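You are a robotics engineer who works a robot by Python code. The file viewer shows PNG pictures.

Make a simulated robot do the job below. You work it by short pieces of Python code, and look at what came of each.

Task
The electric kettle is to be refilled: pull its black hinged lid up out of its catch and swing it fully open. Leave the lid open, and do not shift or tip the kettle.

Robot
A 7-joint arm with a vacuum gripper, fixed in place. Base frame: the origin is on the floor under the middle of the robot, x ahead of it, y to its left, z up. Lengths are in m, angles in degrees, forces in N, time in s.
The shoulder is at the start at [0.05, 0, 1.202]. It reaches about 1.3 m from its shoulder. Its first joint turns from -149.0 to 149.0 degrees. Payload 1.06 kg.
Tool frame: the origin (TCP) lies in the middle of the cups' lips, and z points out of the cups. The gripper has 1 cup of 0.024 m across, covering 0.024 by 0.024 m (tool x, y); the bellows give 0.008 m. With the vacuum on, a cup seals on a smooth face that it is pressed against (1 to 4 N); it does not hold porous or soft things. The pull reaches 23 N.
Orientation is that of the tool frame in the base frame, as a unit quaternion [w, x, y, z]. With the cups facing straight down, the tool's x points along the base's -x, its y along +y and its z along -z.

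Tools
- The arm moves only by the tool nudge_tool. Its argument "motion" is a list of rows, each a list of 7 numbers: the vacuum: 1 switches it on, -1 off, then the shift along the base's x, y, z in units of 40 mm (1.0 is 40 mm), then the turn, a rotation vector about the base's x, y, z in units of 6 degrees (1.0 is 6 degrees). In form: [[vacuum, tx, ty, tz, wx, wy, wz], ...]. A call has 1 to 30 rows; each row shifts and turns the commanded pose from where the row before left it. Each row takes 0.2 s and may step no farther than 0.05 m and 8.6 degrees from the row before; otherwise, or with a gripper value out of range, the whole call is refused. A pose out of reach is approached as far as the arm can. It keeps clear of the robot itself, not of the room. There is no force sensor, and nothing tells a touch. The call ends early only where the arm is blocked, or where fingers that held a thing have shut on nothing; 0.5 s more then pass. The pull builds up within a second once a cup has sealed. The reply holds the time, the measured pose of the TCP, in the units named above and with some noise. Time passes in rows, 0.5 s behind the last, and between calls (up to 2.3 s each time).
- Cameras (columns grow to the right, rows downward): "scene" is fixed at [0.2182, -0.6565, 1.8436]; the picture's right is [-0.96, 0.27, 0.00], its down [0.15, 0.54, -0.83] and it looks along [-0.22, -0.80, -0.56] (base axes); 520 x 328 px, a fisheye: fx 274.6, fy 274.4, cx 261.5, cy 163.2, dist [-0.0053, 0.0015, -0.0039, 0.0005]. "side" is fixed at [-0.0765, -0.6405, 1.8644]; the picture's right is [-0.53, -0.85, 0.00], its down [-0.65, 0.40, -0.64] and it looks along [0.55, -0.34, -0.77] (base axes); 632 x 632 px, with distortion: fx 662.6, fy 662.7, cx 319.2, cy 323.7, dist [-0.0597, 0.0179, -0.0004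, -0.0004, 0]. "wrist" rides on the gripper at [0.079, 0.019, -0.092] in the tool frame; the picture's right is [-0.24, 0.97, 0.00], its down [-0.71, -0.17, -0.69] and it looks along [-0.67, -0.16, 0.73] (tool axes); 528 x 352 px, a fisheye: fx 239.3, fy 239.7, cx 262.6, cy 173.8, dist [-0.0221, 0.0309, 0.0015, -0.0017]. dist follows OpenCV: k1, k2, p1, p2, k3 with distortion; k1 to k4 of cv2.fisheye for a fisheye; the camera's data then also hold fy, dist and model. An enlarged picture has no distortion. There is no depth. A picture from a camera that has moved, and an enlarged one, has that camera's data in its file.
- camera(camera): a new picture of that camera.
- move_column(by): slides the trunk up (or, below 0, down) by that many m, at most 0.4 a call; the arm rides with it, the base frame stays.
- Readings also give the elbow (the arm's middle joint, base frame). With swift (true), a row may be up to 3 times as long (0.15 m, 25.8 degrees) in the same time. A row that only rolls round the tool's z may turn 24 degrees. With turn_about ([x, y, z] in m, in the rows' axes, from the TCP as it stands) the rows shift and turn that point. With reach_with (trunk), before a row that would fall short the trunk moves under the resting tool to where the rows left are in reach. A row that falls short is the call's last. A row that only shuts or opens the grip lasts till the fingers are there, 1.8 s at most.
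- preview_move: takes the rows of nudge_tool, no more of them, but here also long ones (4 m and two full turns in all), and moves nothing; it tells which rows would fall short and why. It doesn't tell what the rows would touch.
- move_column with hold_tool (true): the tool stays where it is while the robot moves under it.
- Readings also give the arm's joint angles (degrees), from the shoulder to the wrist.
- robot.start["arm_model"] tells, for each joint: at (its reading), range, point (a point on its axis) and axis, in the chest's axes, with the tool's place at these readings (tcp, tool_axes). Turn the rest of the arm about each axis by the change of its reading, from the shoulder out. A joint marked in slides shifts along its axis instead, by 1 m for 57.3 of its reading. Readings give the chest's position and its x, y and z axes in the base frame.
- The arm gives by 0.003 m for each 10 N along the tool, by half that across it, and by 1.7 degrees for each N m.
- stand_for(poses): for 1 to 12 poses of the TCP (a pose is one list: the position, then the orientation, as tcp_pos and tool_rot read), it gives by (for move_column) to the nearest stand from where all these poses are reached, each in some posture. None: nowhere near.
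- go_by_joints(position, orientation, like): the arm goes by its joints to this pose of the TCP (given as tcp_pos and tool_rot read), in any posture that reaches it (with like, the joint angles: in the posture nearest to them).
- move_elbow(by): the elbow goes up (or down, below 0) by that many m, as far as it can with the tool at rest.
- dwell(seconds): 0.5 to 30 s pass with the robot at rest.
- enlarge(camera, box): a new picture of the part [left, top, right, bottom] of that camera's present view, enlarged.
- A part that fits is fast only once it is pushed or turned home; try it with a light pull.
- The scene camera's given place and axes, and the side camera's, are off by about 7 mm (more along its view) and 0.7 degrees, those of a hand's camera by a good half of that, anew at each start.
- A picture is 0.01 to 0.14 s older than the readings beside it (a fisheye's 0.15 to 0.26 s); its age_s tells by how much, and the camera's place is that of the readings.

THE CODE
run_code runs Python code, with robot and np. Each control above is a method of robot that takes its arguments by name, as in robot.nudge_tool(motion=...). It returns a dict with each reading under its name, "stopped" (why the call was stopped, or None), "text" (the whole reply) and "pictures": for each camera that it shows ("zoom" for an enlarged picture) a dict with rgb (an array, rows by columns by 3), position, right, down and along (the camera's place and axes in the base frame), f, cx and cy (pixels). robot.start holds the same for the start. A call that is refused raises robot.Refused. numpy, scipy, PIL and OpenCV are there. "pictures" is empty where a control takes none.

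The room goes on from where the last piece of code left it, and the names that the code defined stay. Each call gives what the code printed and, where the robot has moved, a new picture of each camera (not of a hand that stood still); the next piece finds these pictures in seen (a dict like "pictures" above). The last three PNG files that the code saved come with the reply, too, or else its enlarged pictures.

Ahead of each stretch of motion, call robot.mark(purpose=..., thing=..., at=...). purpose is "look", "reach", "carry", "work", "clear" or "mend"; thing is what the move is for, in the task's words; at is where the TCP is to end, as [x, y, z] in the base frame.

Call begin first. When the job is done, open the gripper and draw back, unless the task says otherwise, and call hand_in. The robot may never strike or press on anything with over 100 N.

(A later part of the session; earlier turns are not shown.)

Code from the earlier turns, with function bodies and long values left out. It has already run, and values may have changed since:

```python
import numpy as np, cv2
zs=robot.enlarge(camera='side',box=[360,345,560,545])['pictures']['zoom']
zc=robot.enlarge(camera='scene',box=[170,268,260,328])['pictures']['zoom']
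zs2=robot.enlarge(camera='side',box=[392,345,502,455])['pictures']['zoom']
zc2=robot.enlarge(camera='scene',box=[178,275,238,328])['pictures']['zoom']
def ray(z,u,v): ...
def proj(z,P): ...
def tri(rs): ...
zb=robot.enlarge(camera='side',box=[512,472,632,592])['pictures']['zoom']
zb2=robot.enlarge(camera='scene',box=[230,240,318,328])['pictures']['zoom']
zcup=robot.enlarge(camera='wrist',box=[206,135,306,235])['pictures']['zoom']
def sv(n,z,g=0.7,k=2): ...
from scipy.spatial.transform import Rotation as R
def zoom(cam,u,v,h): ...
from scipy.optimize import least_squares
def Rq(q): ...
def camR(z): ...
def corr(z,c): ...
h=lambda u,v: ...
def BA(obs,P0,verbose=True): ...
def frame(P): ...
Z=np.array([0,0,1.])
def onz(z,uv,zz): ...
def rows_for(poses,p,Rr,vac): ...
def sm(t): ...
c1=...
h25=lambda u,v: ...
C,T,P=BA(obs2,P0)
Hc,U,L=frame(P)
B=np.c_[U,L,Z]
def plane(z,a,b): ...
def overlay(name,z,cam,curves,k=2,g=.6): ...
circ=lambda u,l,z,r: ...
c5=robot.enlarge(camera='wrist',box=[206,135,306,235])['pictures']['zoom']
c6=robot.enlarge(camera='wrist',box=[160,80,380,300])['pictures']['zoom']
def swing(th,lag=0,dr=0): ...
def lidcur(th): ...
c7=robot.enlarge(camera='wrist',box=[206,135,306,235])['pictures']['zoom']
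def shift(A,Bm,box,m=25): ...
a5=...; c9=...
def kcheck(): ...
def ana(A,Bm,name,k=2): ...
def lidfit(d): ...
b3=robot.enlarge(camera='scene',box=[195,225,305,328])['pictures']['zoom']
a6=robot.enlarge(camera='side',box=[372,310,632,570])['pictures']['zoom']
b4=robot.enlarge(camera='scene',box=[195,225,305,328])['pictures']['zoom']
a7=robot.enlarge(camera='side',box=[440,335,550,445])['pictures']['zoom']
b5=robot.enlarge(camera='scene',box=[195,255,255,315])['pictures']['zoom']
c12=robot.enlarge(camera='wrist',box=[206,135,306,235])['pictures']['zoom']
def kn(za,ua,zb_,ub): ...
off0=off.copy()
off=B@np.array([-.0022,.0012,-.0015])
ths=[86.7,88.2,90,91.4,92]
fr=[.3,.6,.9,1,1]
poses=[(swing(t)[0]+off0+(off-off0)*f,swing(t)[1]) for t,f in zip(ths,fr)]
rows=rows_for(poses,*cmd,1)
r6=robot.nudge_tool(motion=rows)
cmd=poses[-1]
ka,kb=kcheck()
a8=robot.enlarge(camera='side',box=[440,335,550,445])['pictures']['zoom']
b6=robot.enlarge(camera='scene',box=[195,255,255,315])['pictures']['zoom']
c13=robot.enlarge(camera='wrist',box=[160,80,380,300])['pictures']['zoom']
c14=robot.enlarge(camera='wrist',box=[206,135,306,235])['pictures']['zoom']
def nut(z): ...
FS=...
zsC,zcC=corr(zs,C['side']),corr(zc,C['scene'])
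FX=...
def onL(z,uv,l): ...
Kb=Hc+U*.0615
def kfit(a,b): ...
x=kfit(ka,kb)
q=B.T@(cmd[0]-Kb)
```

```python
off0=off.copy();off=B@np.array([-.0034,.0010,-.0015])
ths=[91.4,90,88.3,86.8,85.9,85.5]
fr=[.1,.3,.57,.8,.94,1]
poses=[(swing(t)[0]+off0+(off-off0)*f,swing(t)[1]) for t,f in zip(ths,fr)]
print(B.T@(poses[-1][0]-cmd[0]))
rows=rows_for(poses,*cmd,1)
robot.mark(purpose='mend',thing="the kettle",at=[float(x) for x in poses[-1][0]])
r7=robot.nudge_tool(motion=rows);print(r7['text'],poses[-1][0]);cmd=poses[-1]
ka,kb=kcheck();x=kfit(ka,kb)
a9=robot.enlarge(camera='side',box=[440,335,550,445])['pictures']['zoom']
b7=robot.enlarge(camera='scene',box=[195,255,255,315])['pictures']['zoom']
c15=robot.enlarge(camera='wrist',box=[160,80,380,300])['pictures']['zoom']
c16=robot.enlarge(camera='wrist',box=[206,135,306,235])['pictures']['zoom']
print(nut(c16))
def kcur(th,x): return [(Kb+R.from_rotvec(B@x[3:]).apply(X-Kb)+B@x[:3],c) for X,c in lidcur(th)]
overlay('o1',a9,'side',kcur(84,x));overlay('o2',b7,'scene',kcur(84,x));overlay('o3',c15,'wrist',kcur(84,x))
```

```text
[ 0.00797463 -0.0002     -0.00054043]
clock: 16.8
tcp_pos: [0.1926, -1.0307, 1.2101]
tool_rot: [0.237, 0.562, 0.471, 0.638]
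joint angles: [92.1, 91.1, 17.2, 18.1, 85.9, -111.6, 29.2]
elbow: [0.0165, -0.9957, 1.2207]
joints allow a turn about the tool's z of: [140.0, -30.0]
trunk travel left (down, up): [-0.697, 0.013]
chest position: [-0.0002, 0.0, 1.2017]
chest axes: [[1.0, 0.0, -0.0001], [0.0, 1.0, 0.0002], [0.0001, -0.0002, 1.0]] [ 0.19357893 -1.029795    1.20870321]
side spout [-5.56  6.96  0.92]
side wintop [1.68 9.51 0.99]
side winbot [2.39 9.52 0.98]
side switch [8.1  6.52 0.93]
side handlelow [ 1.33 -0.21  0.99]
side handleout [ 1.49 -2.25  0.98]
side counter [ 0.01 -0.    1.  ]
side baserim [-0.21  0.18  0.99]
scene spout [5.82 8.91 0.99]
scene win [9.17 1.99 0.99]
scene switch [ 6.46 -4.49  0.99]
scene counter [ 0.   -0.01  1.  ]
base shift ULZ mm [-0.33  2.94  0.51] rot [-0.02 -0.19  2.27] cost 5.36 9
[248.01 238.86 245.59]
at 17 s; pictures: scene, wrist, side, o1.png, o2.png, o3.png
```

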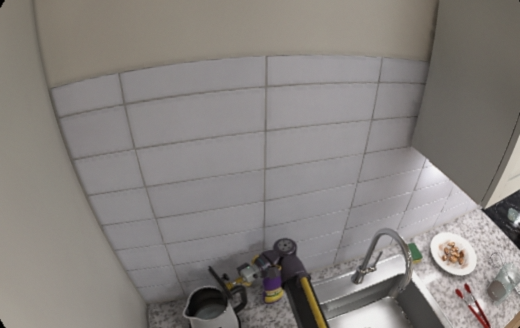

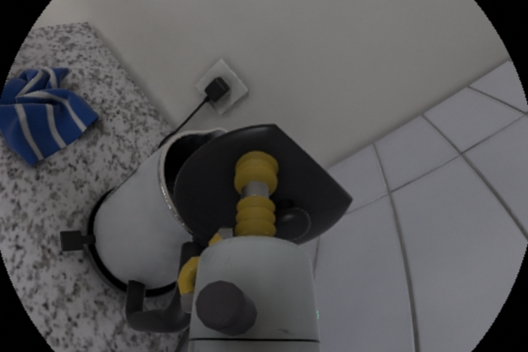

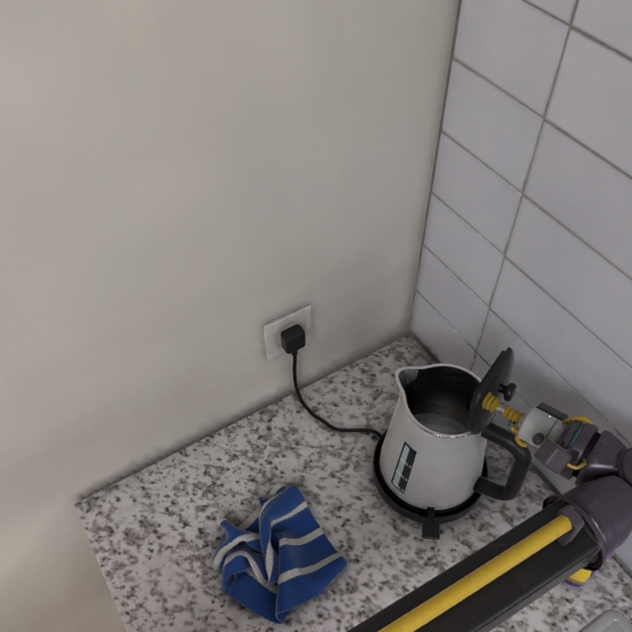

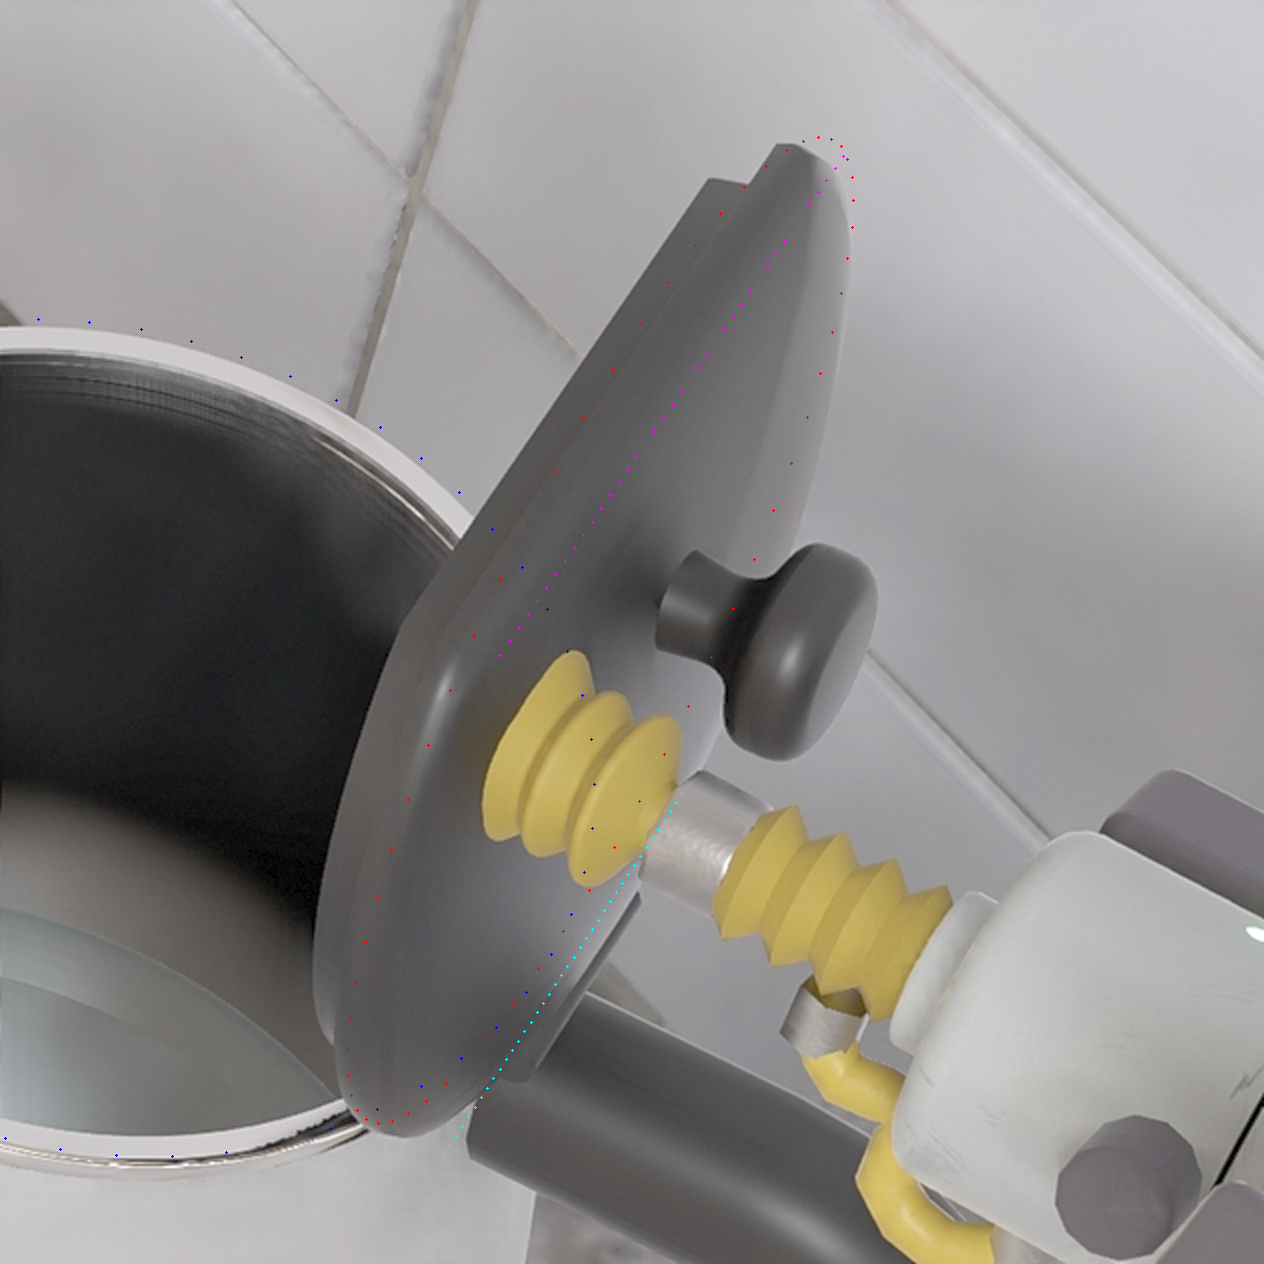

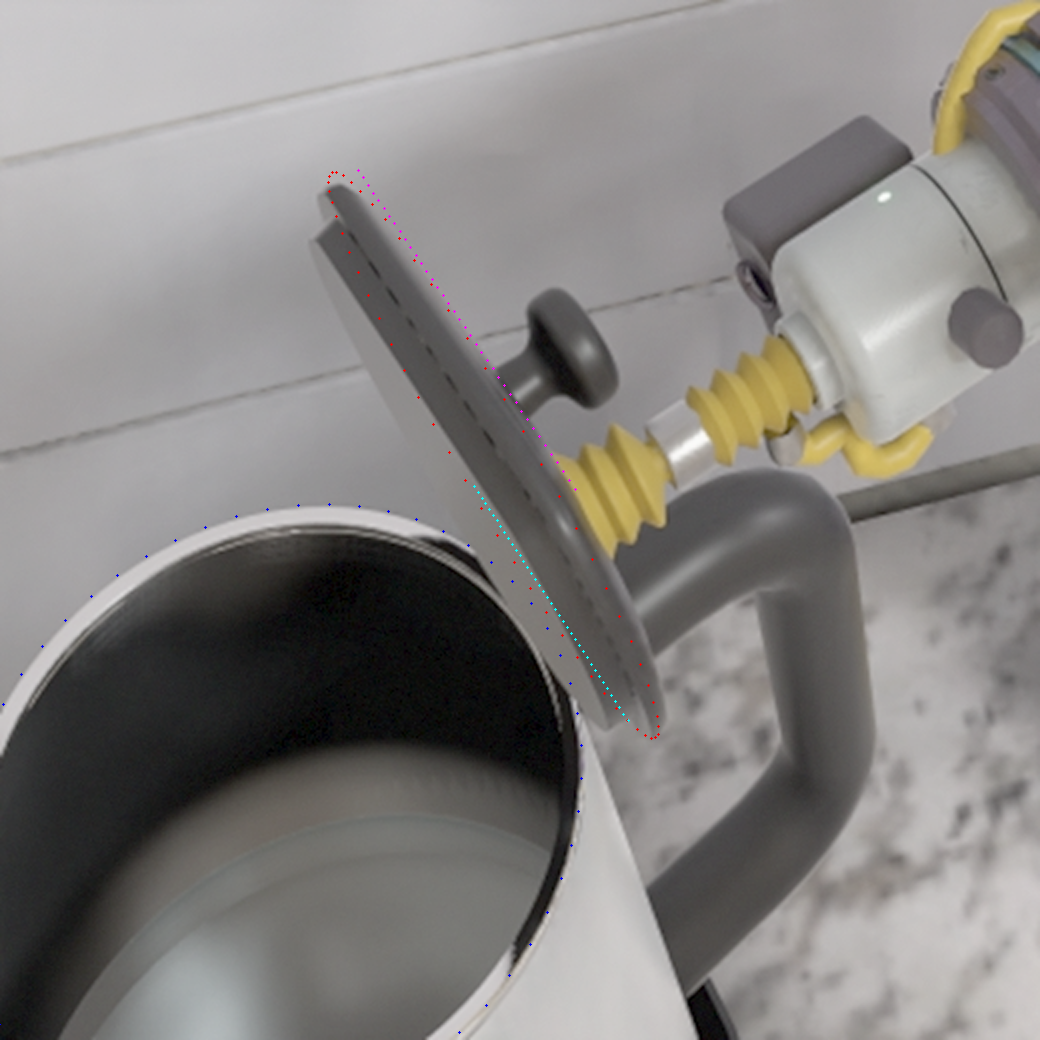

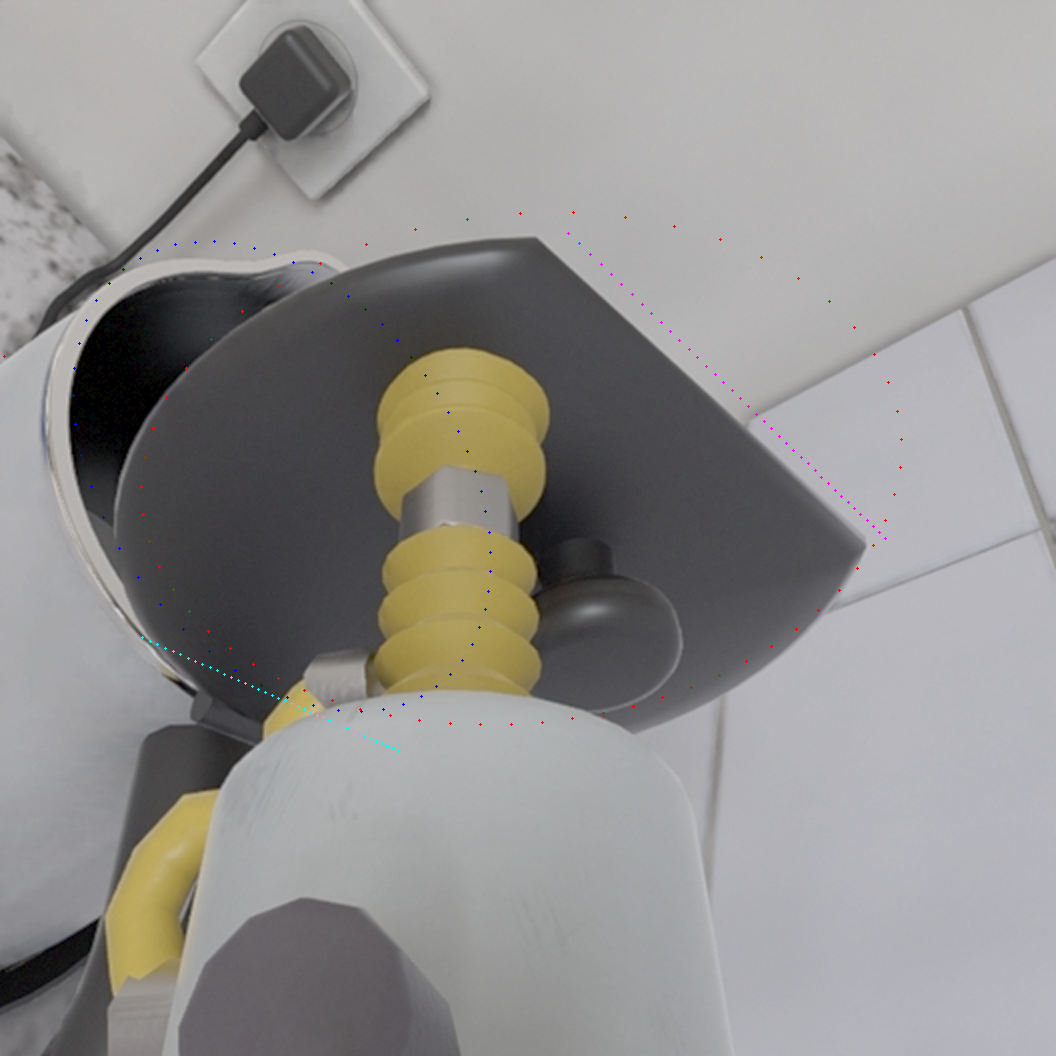

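```python
def knang(za,ua,x):
    zz=corr(za,C['side']);k0=Hc+B@np.array([.0741,0,.0207])
    def f(t):
        X=Hc+R.from_rotvec(-L*np.radians(t[0])).apply(k0-Hc);X=Kb+R.from_rotvec(B@x[3:]).apply(X-Kb)+B@x[:3]
        return proj(zz,X)[0]-h(*ua)
    o=least_squares(f,[84.]);return o.x.round(2),o.fun.round(1)
x92=np.r_[np.array([-.45,2.19,.73])/1e3,np.radians([.07,-1.53,2.24])]
print('lid to kettle under pull',knang(a8,(864,692),x92),'eased',knang(a9,(800,653),x))
p0,Rr=cmd
back=-Rr.apply([0,0,1])
end=p0+back*.07+np.array([0,.08,.08])
c_1=p0+back*.05;c_2=p0+back*.065+np.array([0,.03,.03])
poses=[(p0,Rr)]*4
N=11
for i in range(1,N+1):
    t=sm(i/N);poses.append(((1-t)**3*p0+3*t*(1-t)**2*c_1+3*t*t*(1-t)*c_2+t**3*end,Rr))
# let the hand tip up a little on the way out, off the wrist's limit
poses=poses[:4]+[(p,R.from_rotvec(L*np.radians(15)*sm((i+1)/N)**2)*R.from_euler('z',-8*sm((i+1)/N),degrees=True)*Rr) for i,(p,_) in enumerate(poses[4:])]
rows=rows_for(poses,*cmd,-1)
pv=robot.preview_move(motion=rows)['text'];print(pv)
if 'every row' in pv:
    robot.mark(purpose='clear',thing="the kettle's black hinged lid",at=[float(v) for v in end])
    r8=robot.nudge_tool(motion=rows);print(r8['text'],end);cmd=poses[-1]
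    ka,kb=kcheck();x=kfit(ka,kb)
    a10=robot.enlarge(camera='side',box=[440,335,550,445])['pictures']['zoom']
    b8=robot.enlarge(camera='scene',box=[195,255,255,315])['pictures']['zoom']
    zbb=robot.enlarge(camera='side',box=[512,472,632,592])['pictures']['zoom']
    zbb2=robot.enlarge(camera='scene',box=[230,240,318,328])['pictures']['zoom']
    print('lid tip shift',shift(a9,a10,(340,60,440,130),30),'soap',shift(zb,zbb,(200,400,420,560)),shift(zb2,zbb2,(200,270,300,350)))
    overlay('o1',a10,'side',kcur(84,x));overlay('o2',b8,'scene',kcur(84,x));sv('o3',ka)
```

```text
lid to kettle under pull (array([83.89]), array([ 3.1, -4.6])) eased (array([83.01]), array([ 2.6, -4. ]))
every row is in reach
clock: 20.8
tcp_pos: [0.1267, -0.9741, 1.2943]
tool_rot: [0.253, 0.652, 0.488, 0.522]
joint angles: [95.8, 98.8, 15.2, 16.1, 72.7, -108.5, 30.4]
elbow: [-0.0424, -0.9094, 1.3435]
joints allow a turn about the tool's z of: [140.0, -40.0]
trunk travel left (down, up): [-0.697, 0.013]
chest position: [-0.0004, 0.0, 1.2018]
chest axes: [[1.0, 0.0, 0.0001], [0.0, 1.0, 0.0003], [-0.0001, -0.0003, 1.0]] [ 0.12783296 -0.97318953  1.29419535]
side spout [-5.21  7.03  0.93]
side wintop [1.78 8.83 0.99]
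side winbot [2.25 9.29 0.98]
side switch [7.84 6.39 0.93]
side handlelow [ 1.49 -0.05  0.99]
side handleout [ 1.89 -2.31  0.99]
side counter [0.03 0.04 0.99]
side baserim [-0.17  0.16  0.99]
scene spout [4.68 8.43 0.98]
scene win [8.37 1.63 0.99]
scene switch [ 6.34 -4.48  0.99]
scene counter [ 0.01 -0.02  1.  ]
base shift ULZ mm [-0.45  2.7  -0.15] rot [ 0.14 -0.07  2.18] cost 3.41 9
lid tip shift [-0.79 -1.81  1.  ] soap (np.int64(-3), np.int64(-25), np.float32(0.16795184)) [0.01 0.01 1.  ]
at 21 s; pictures: scene, wrist, side, o1.png, o2.png, o3.png
```

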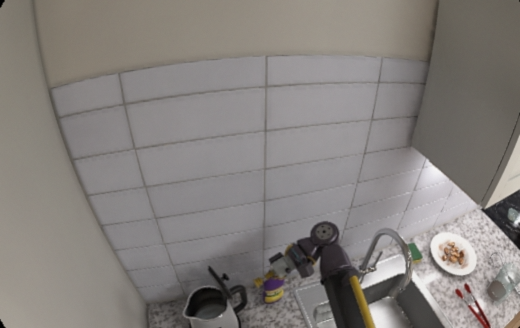

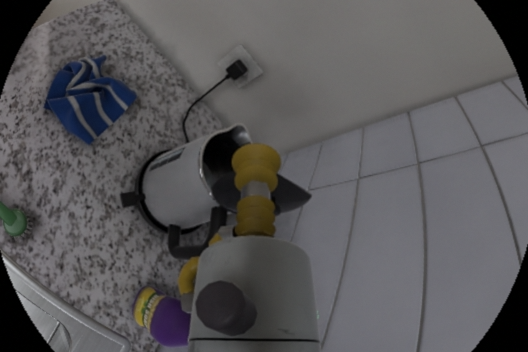

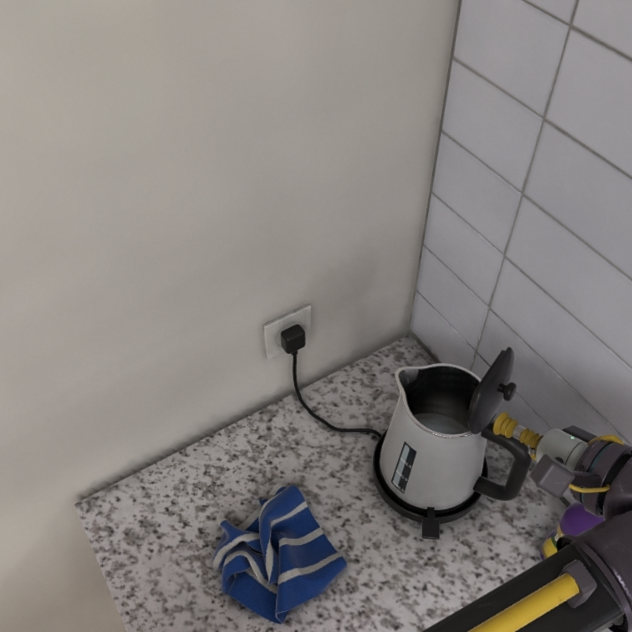

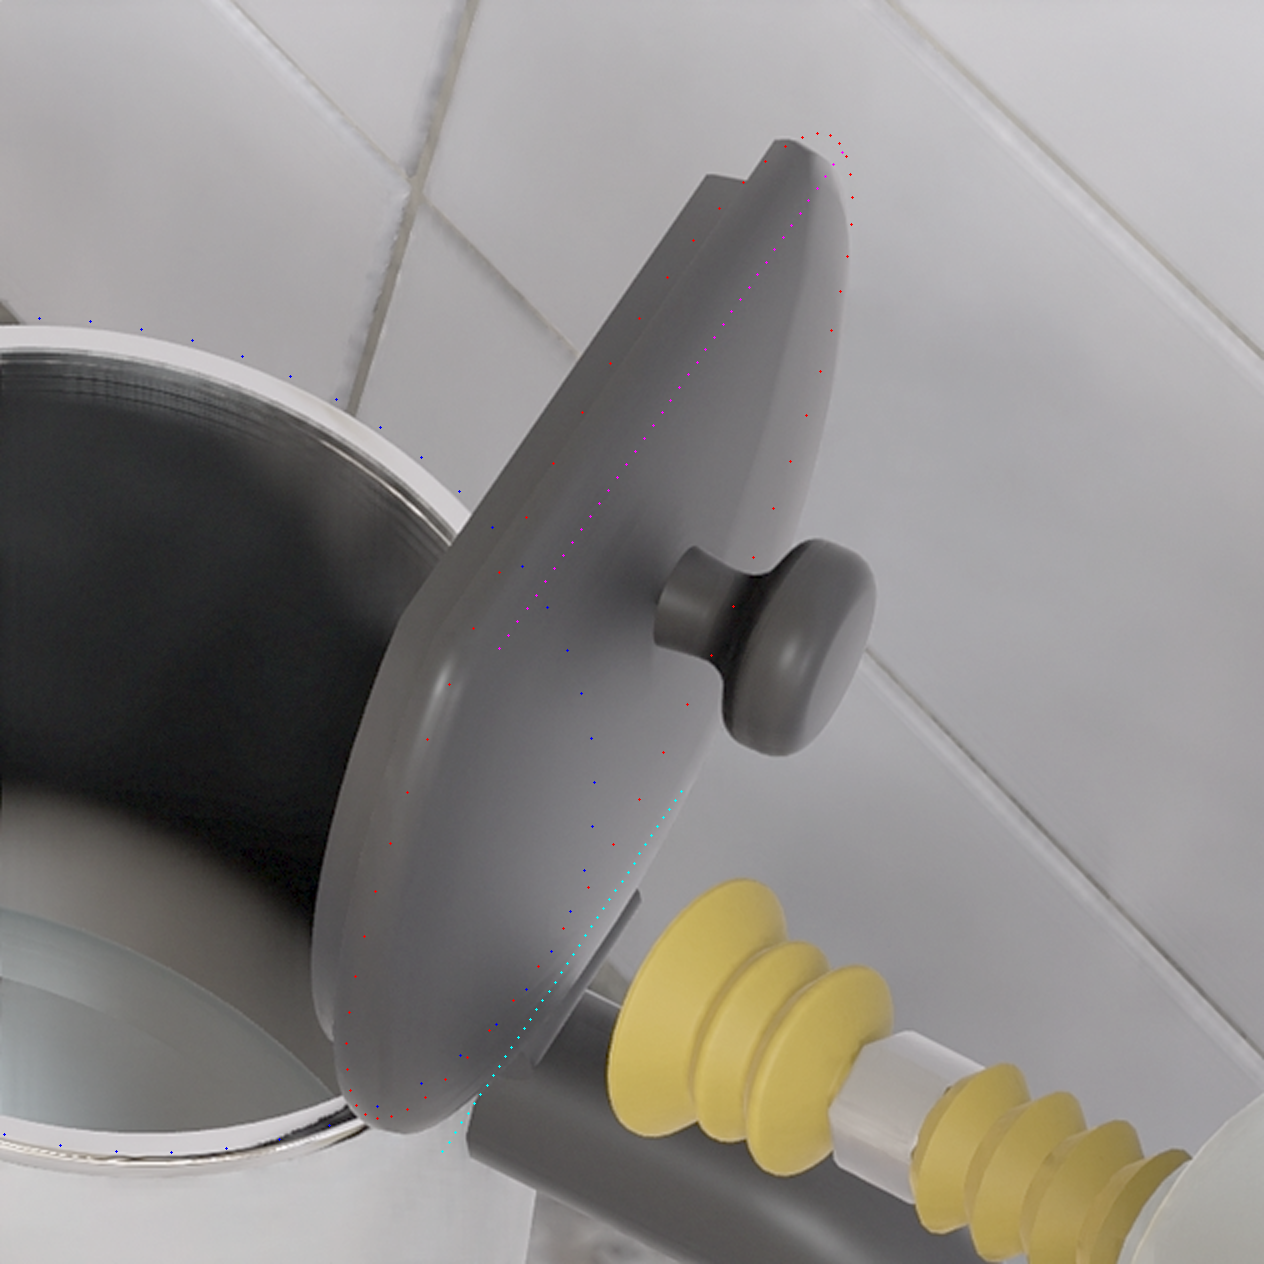

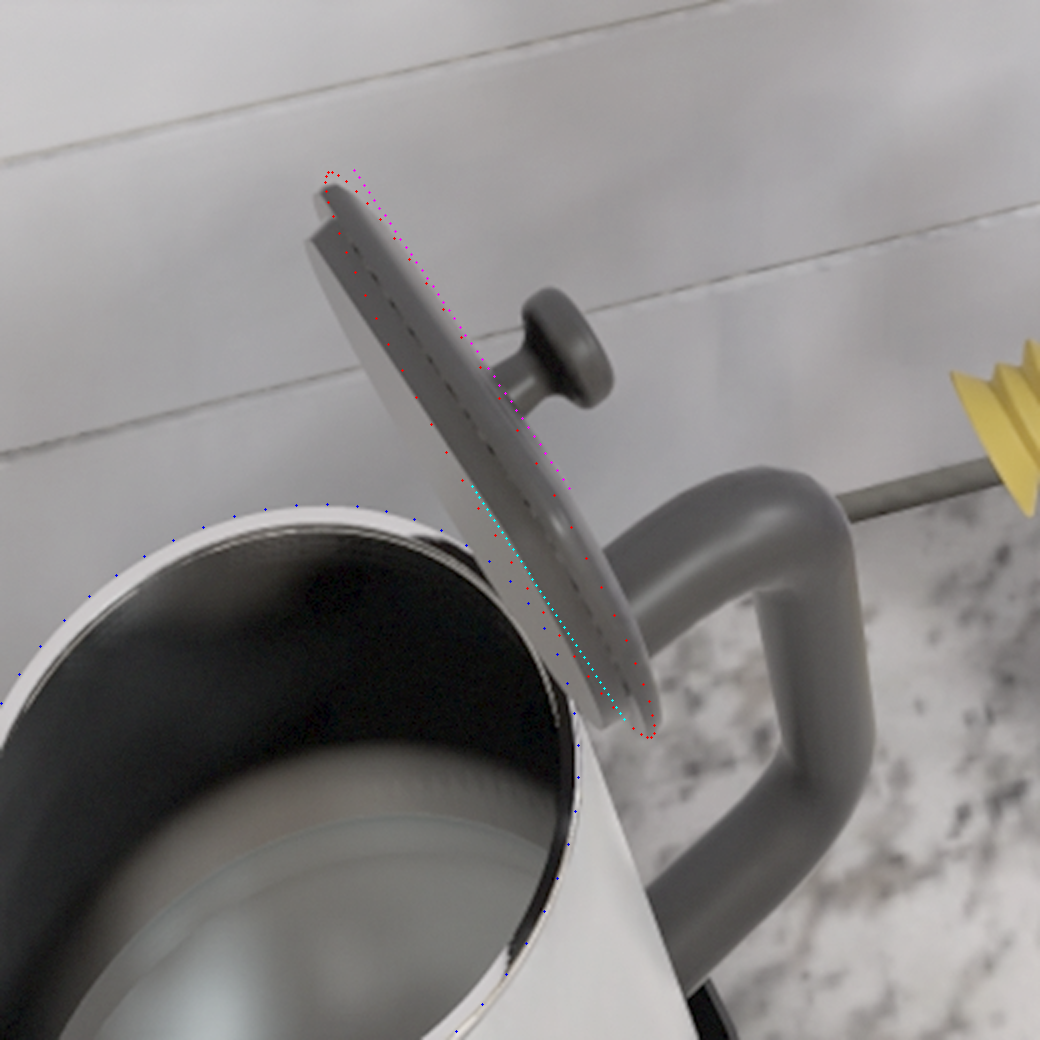

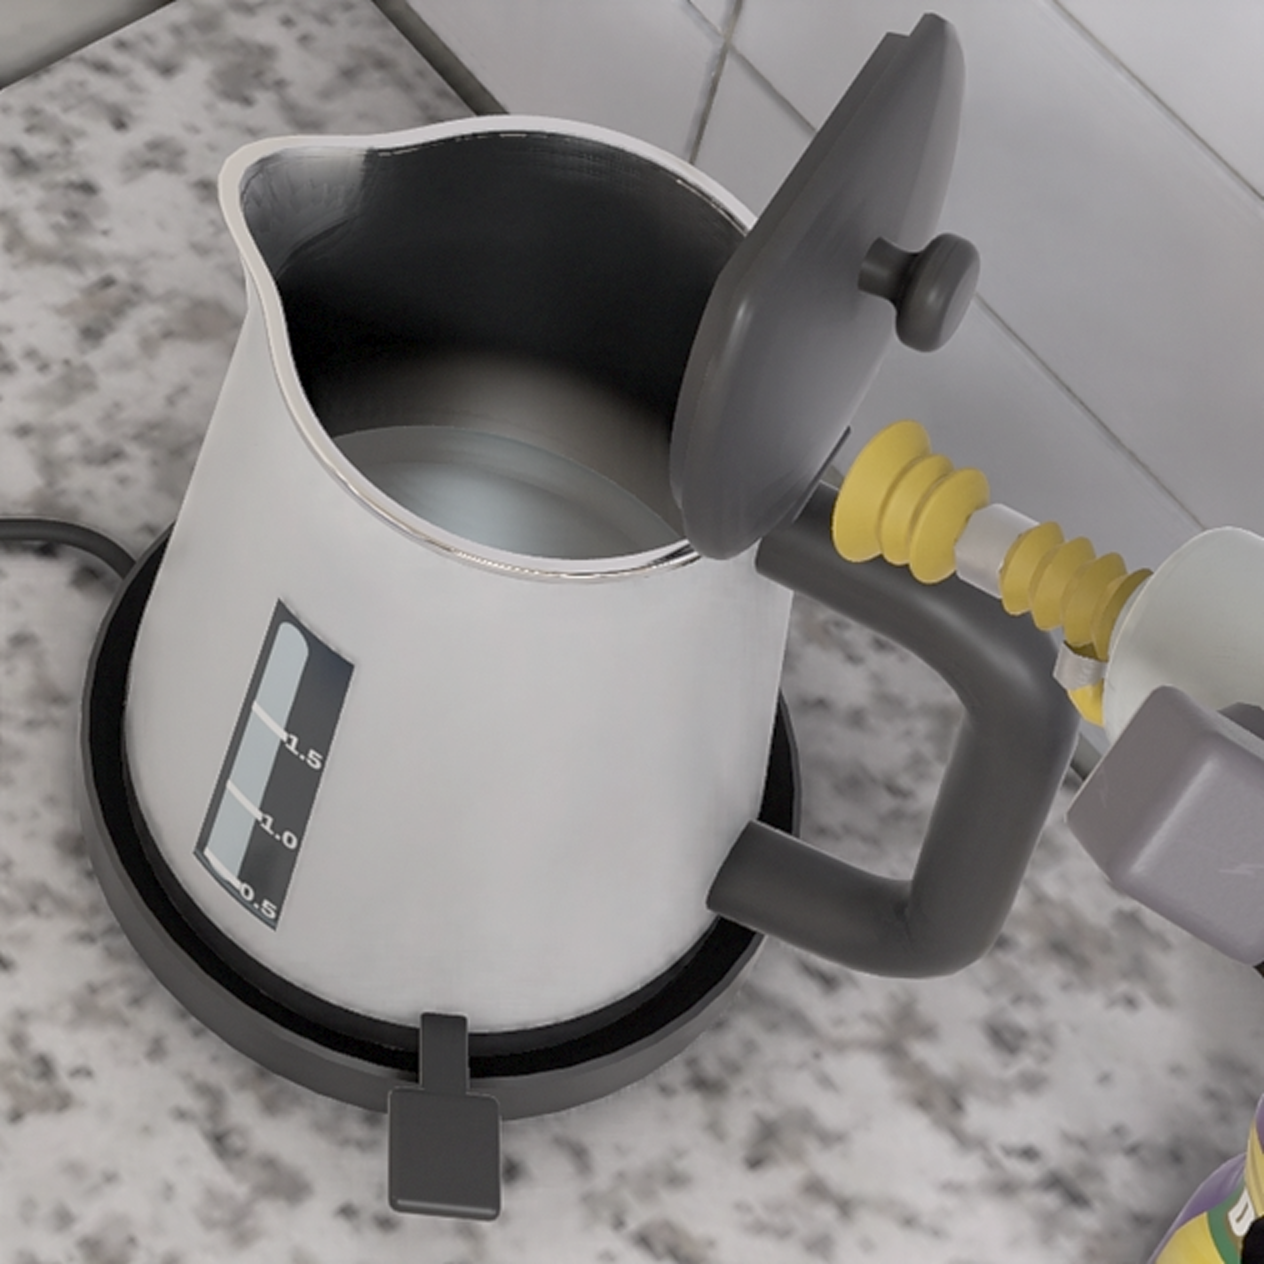

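```python
robot.dwell(seconds=2)
a11=robot.enlarge(camera='side',box=[440,335,550,445])['pictures']['zoom']
print('lid tip shift px',shift(a10,a11,(340,60,440,130),30),'angle',knang(a11,(798,648),x))
```

```text
lid tip shift px [0. 0. 1.] angle (array([82.96]), array([ 2.6, -4. ]))
at 23 s; pictures: scene, wrist, side, 087_zoom.png
```

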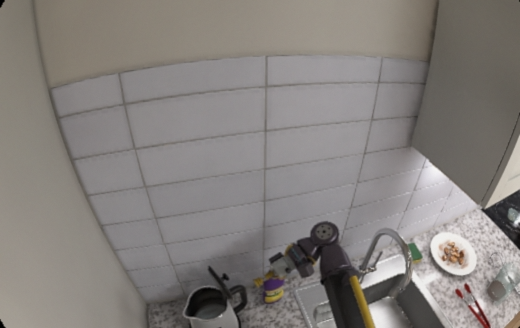

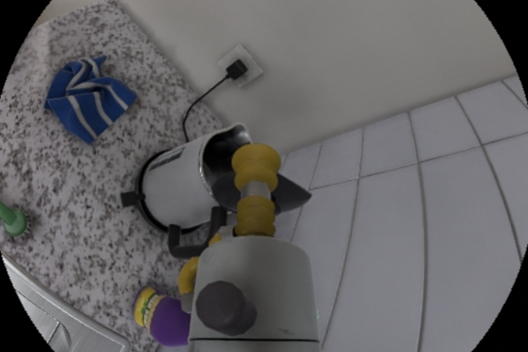

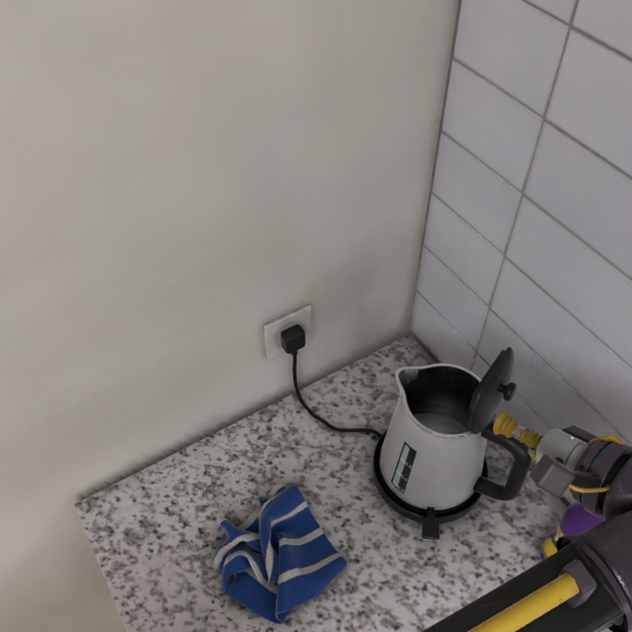

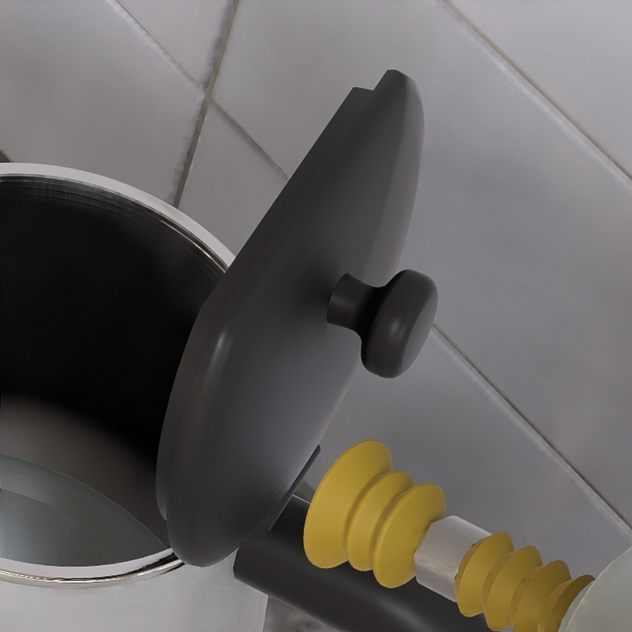

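Request:
hand_in()

```text
Handed in.
```

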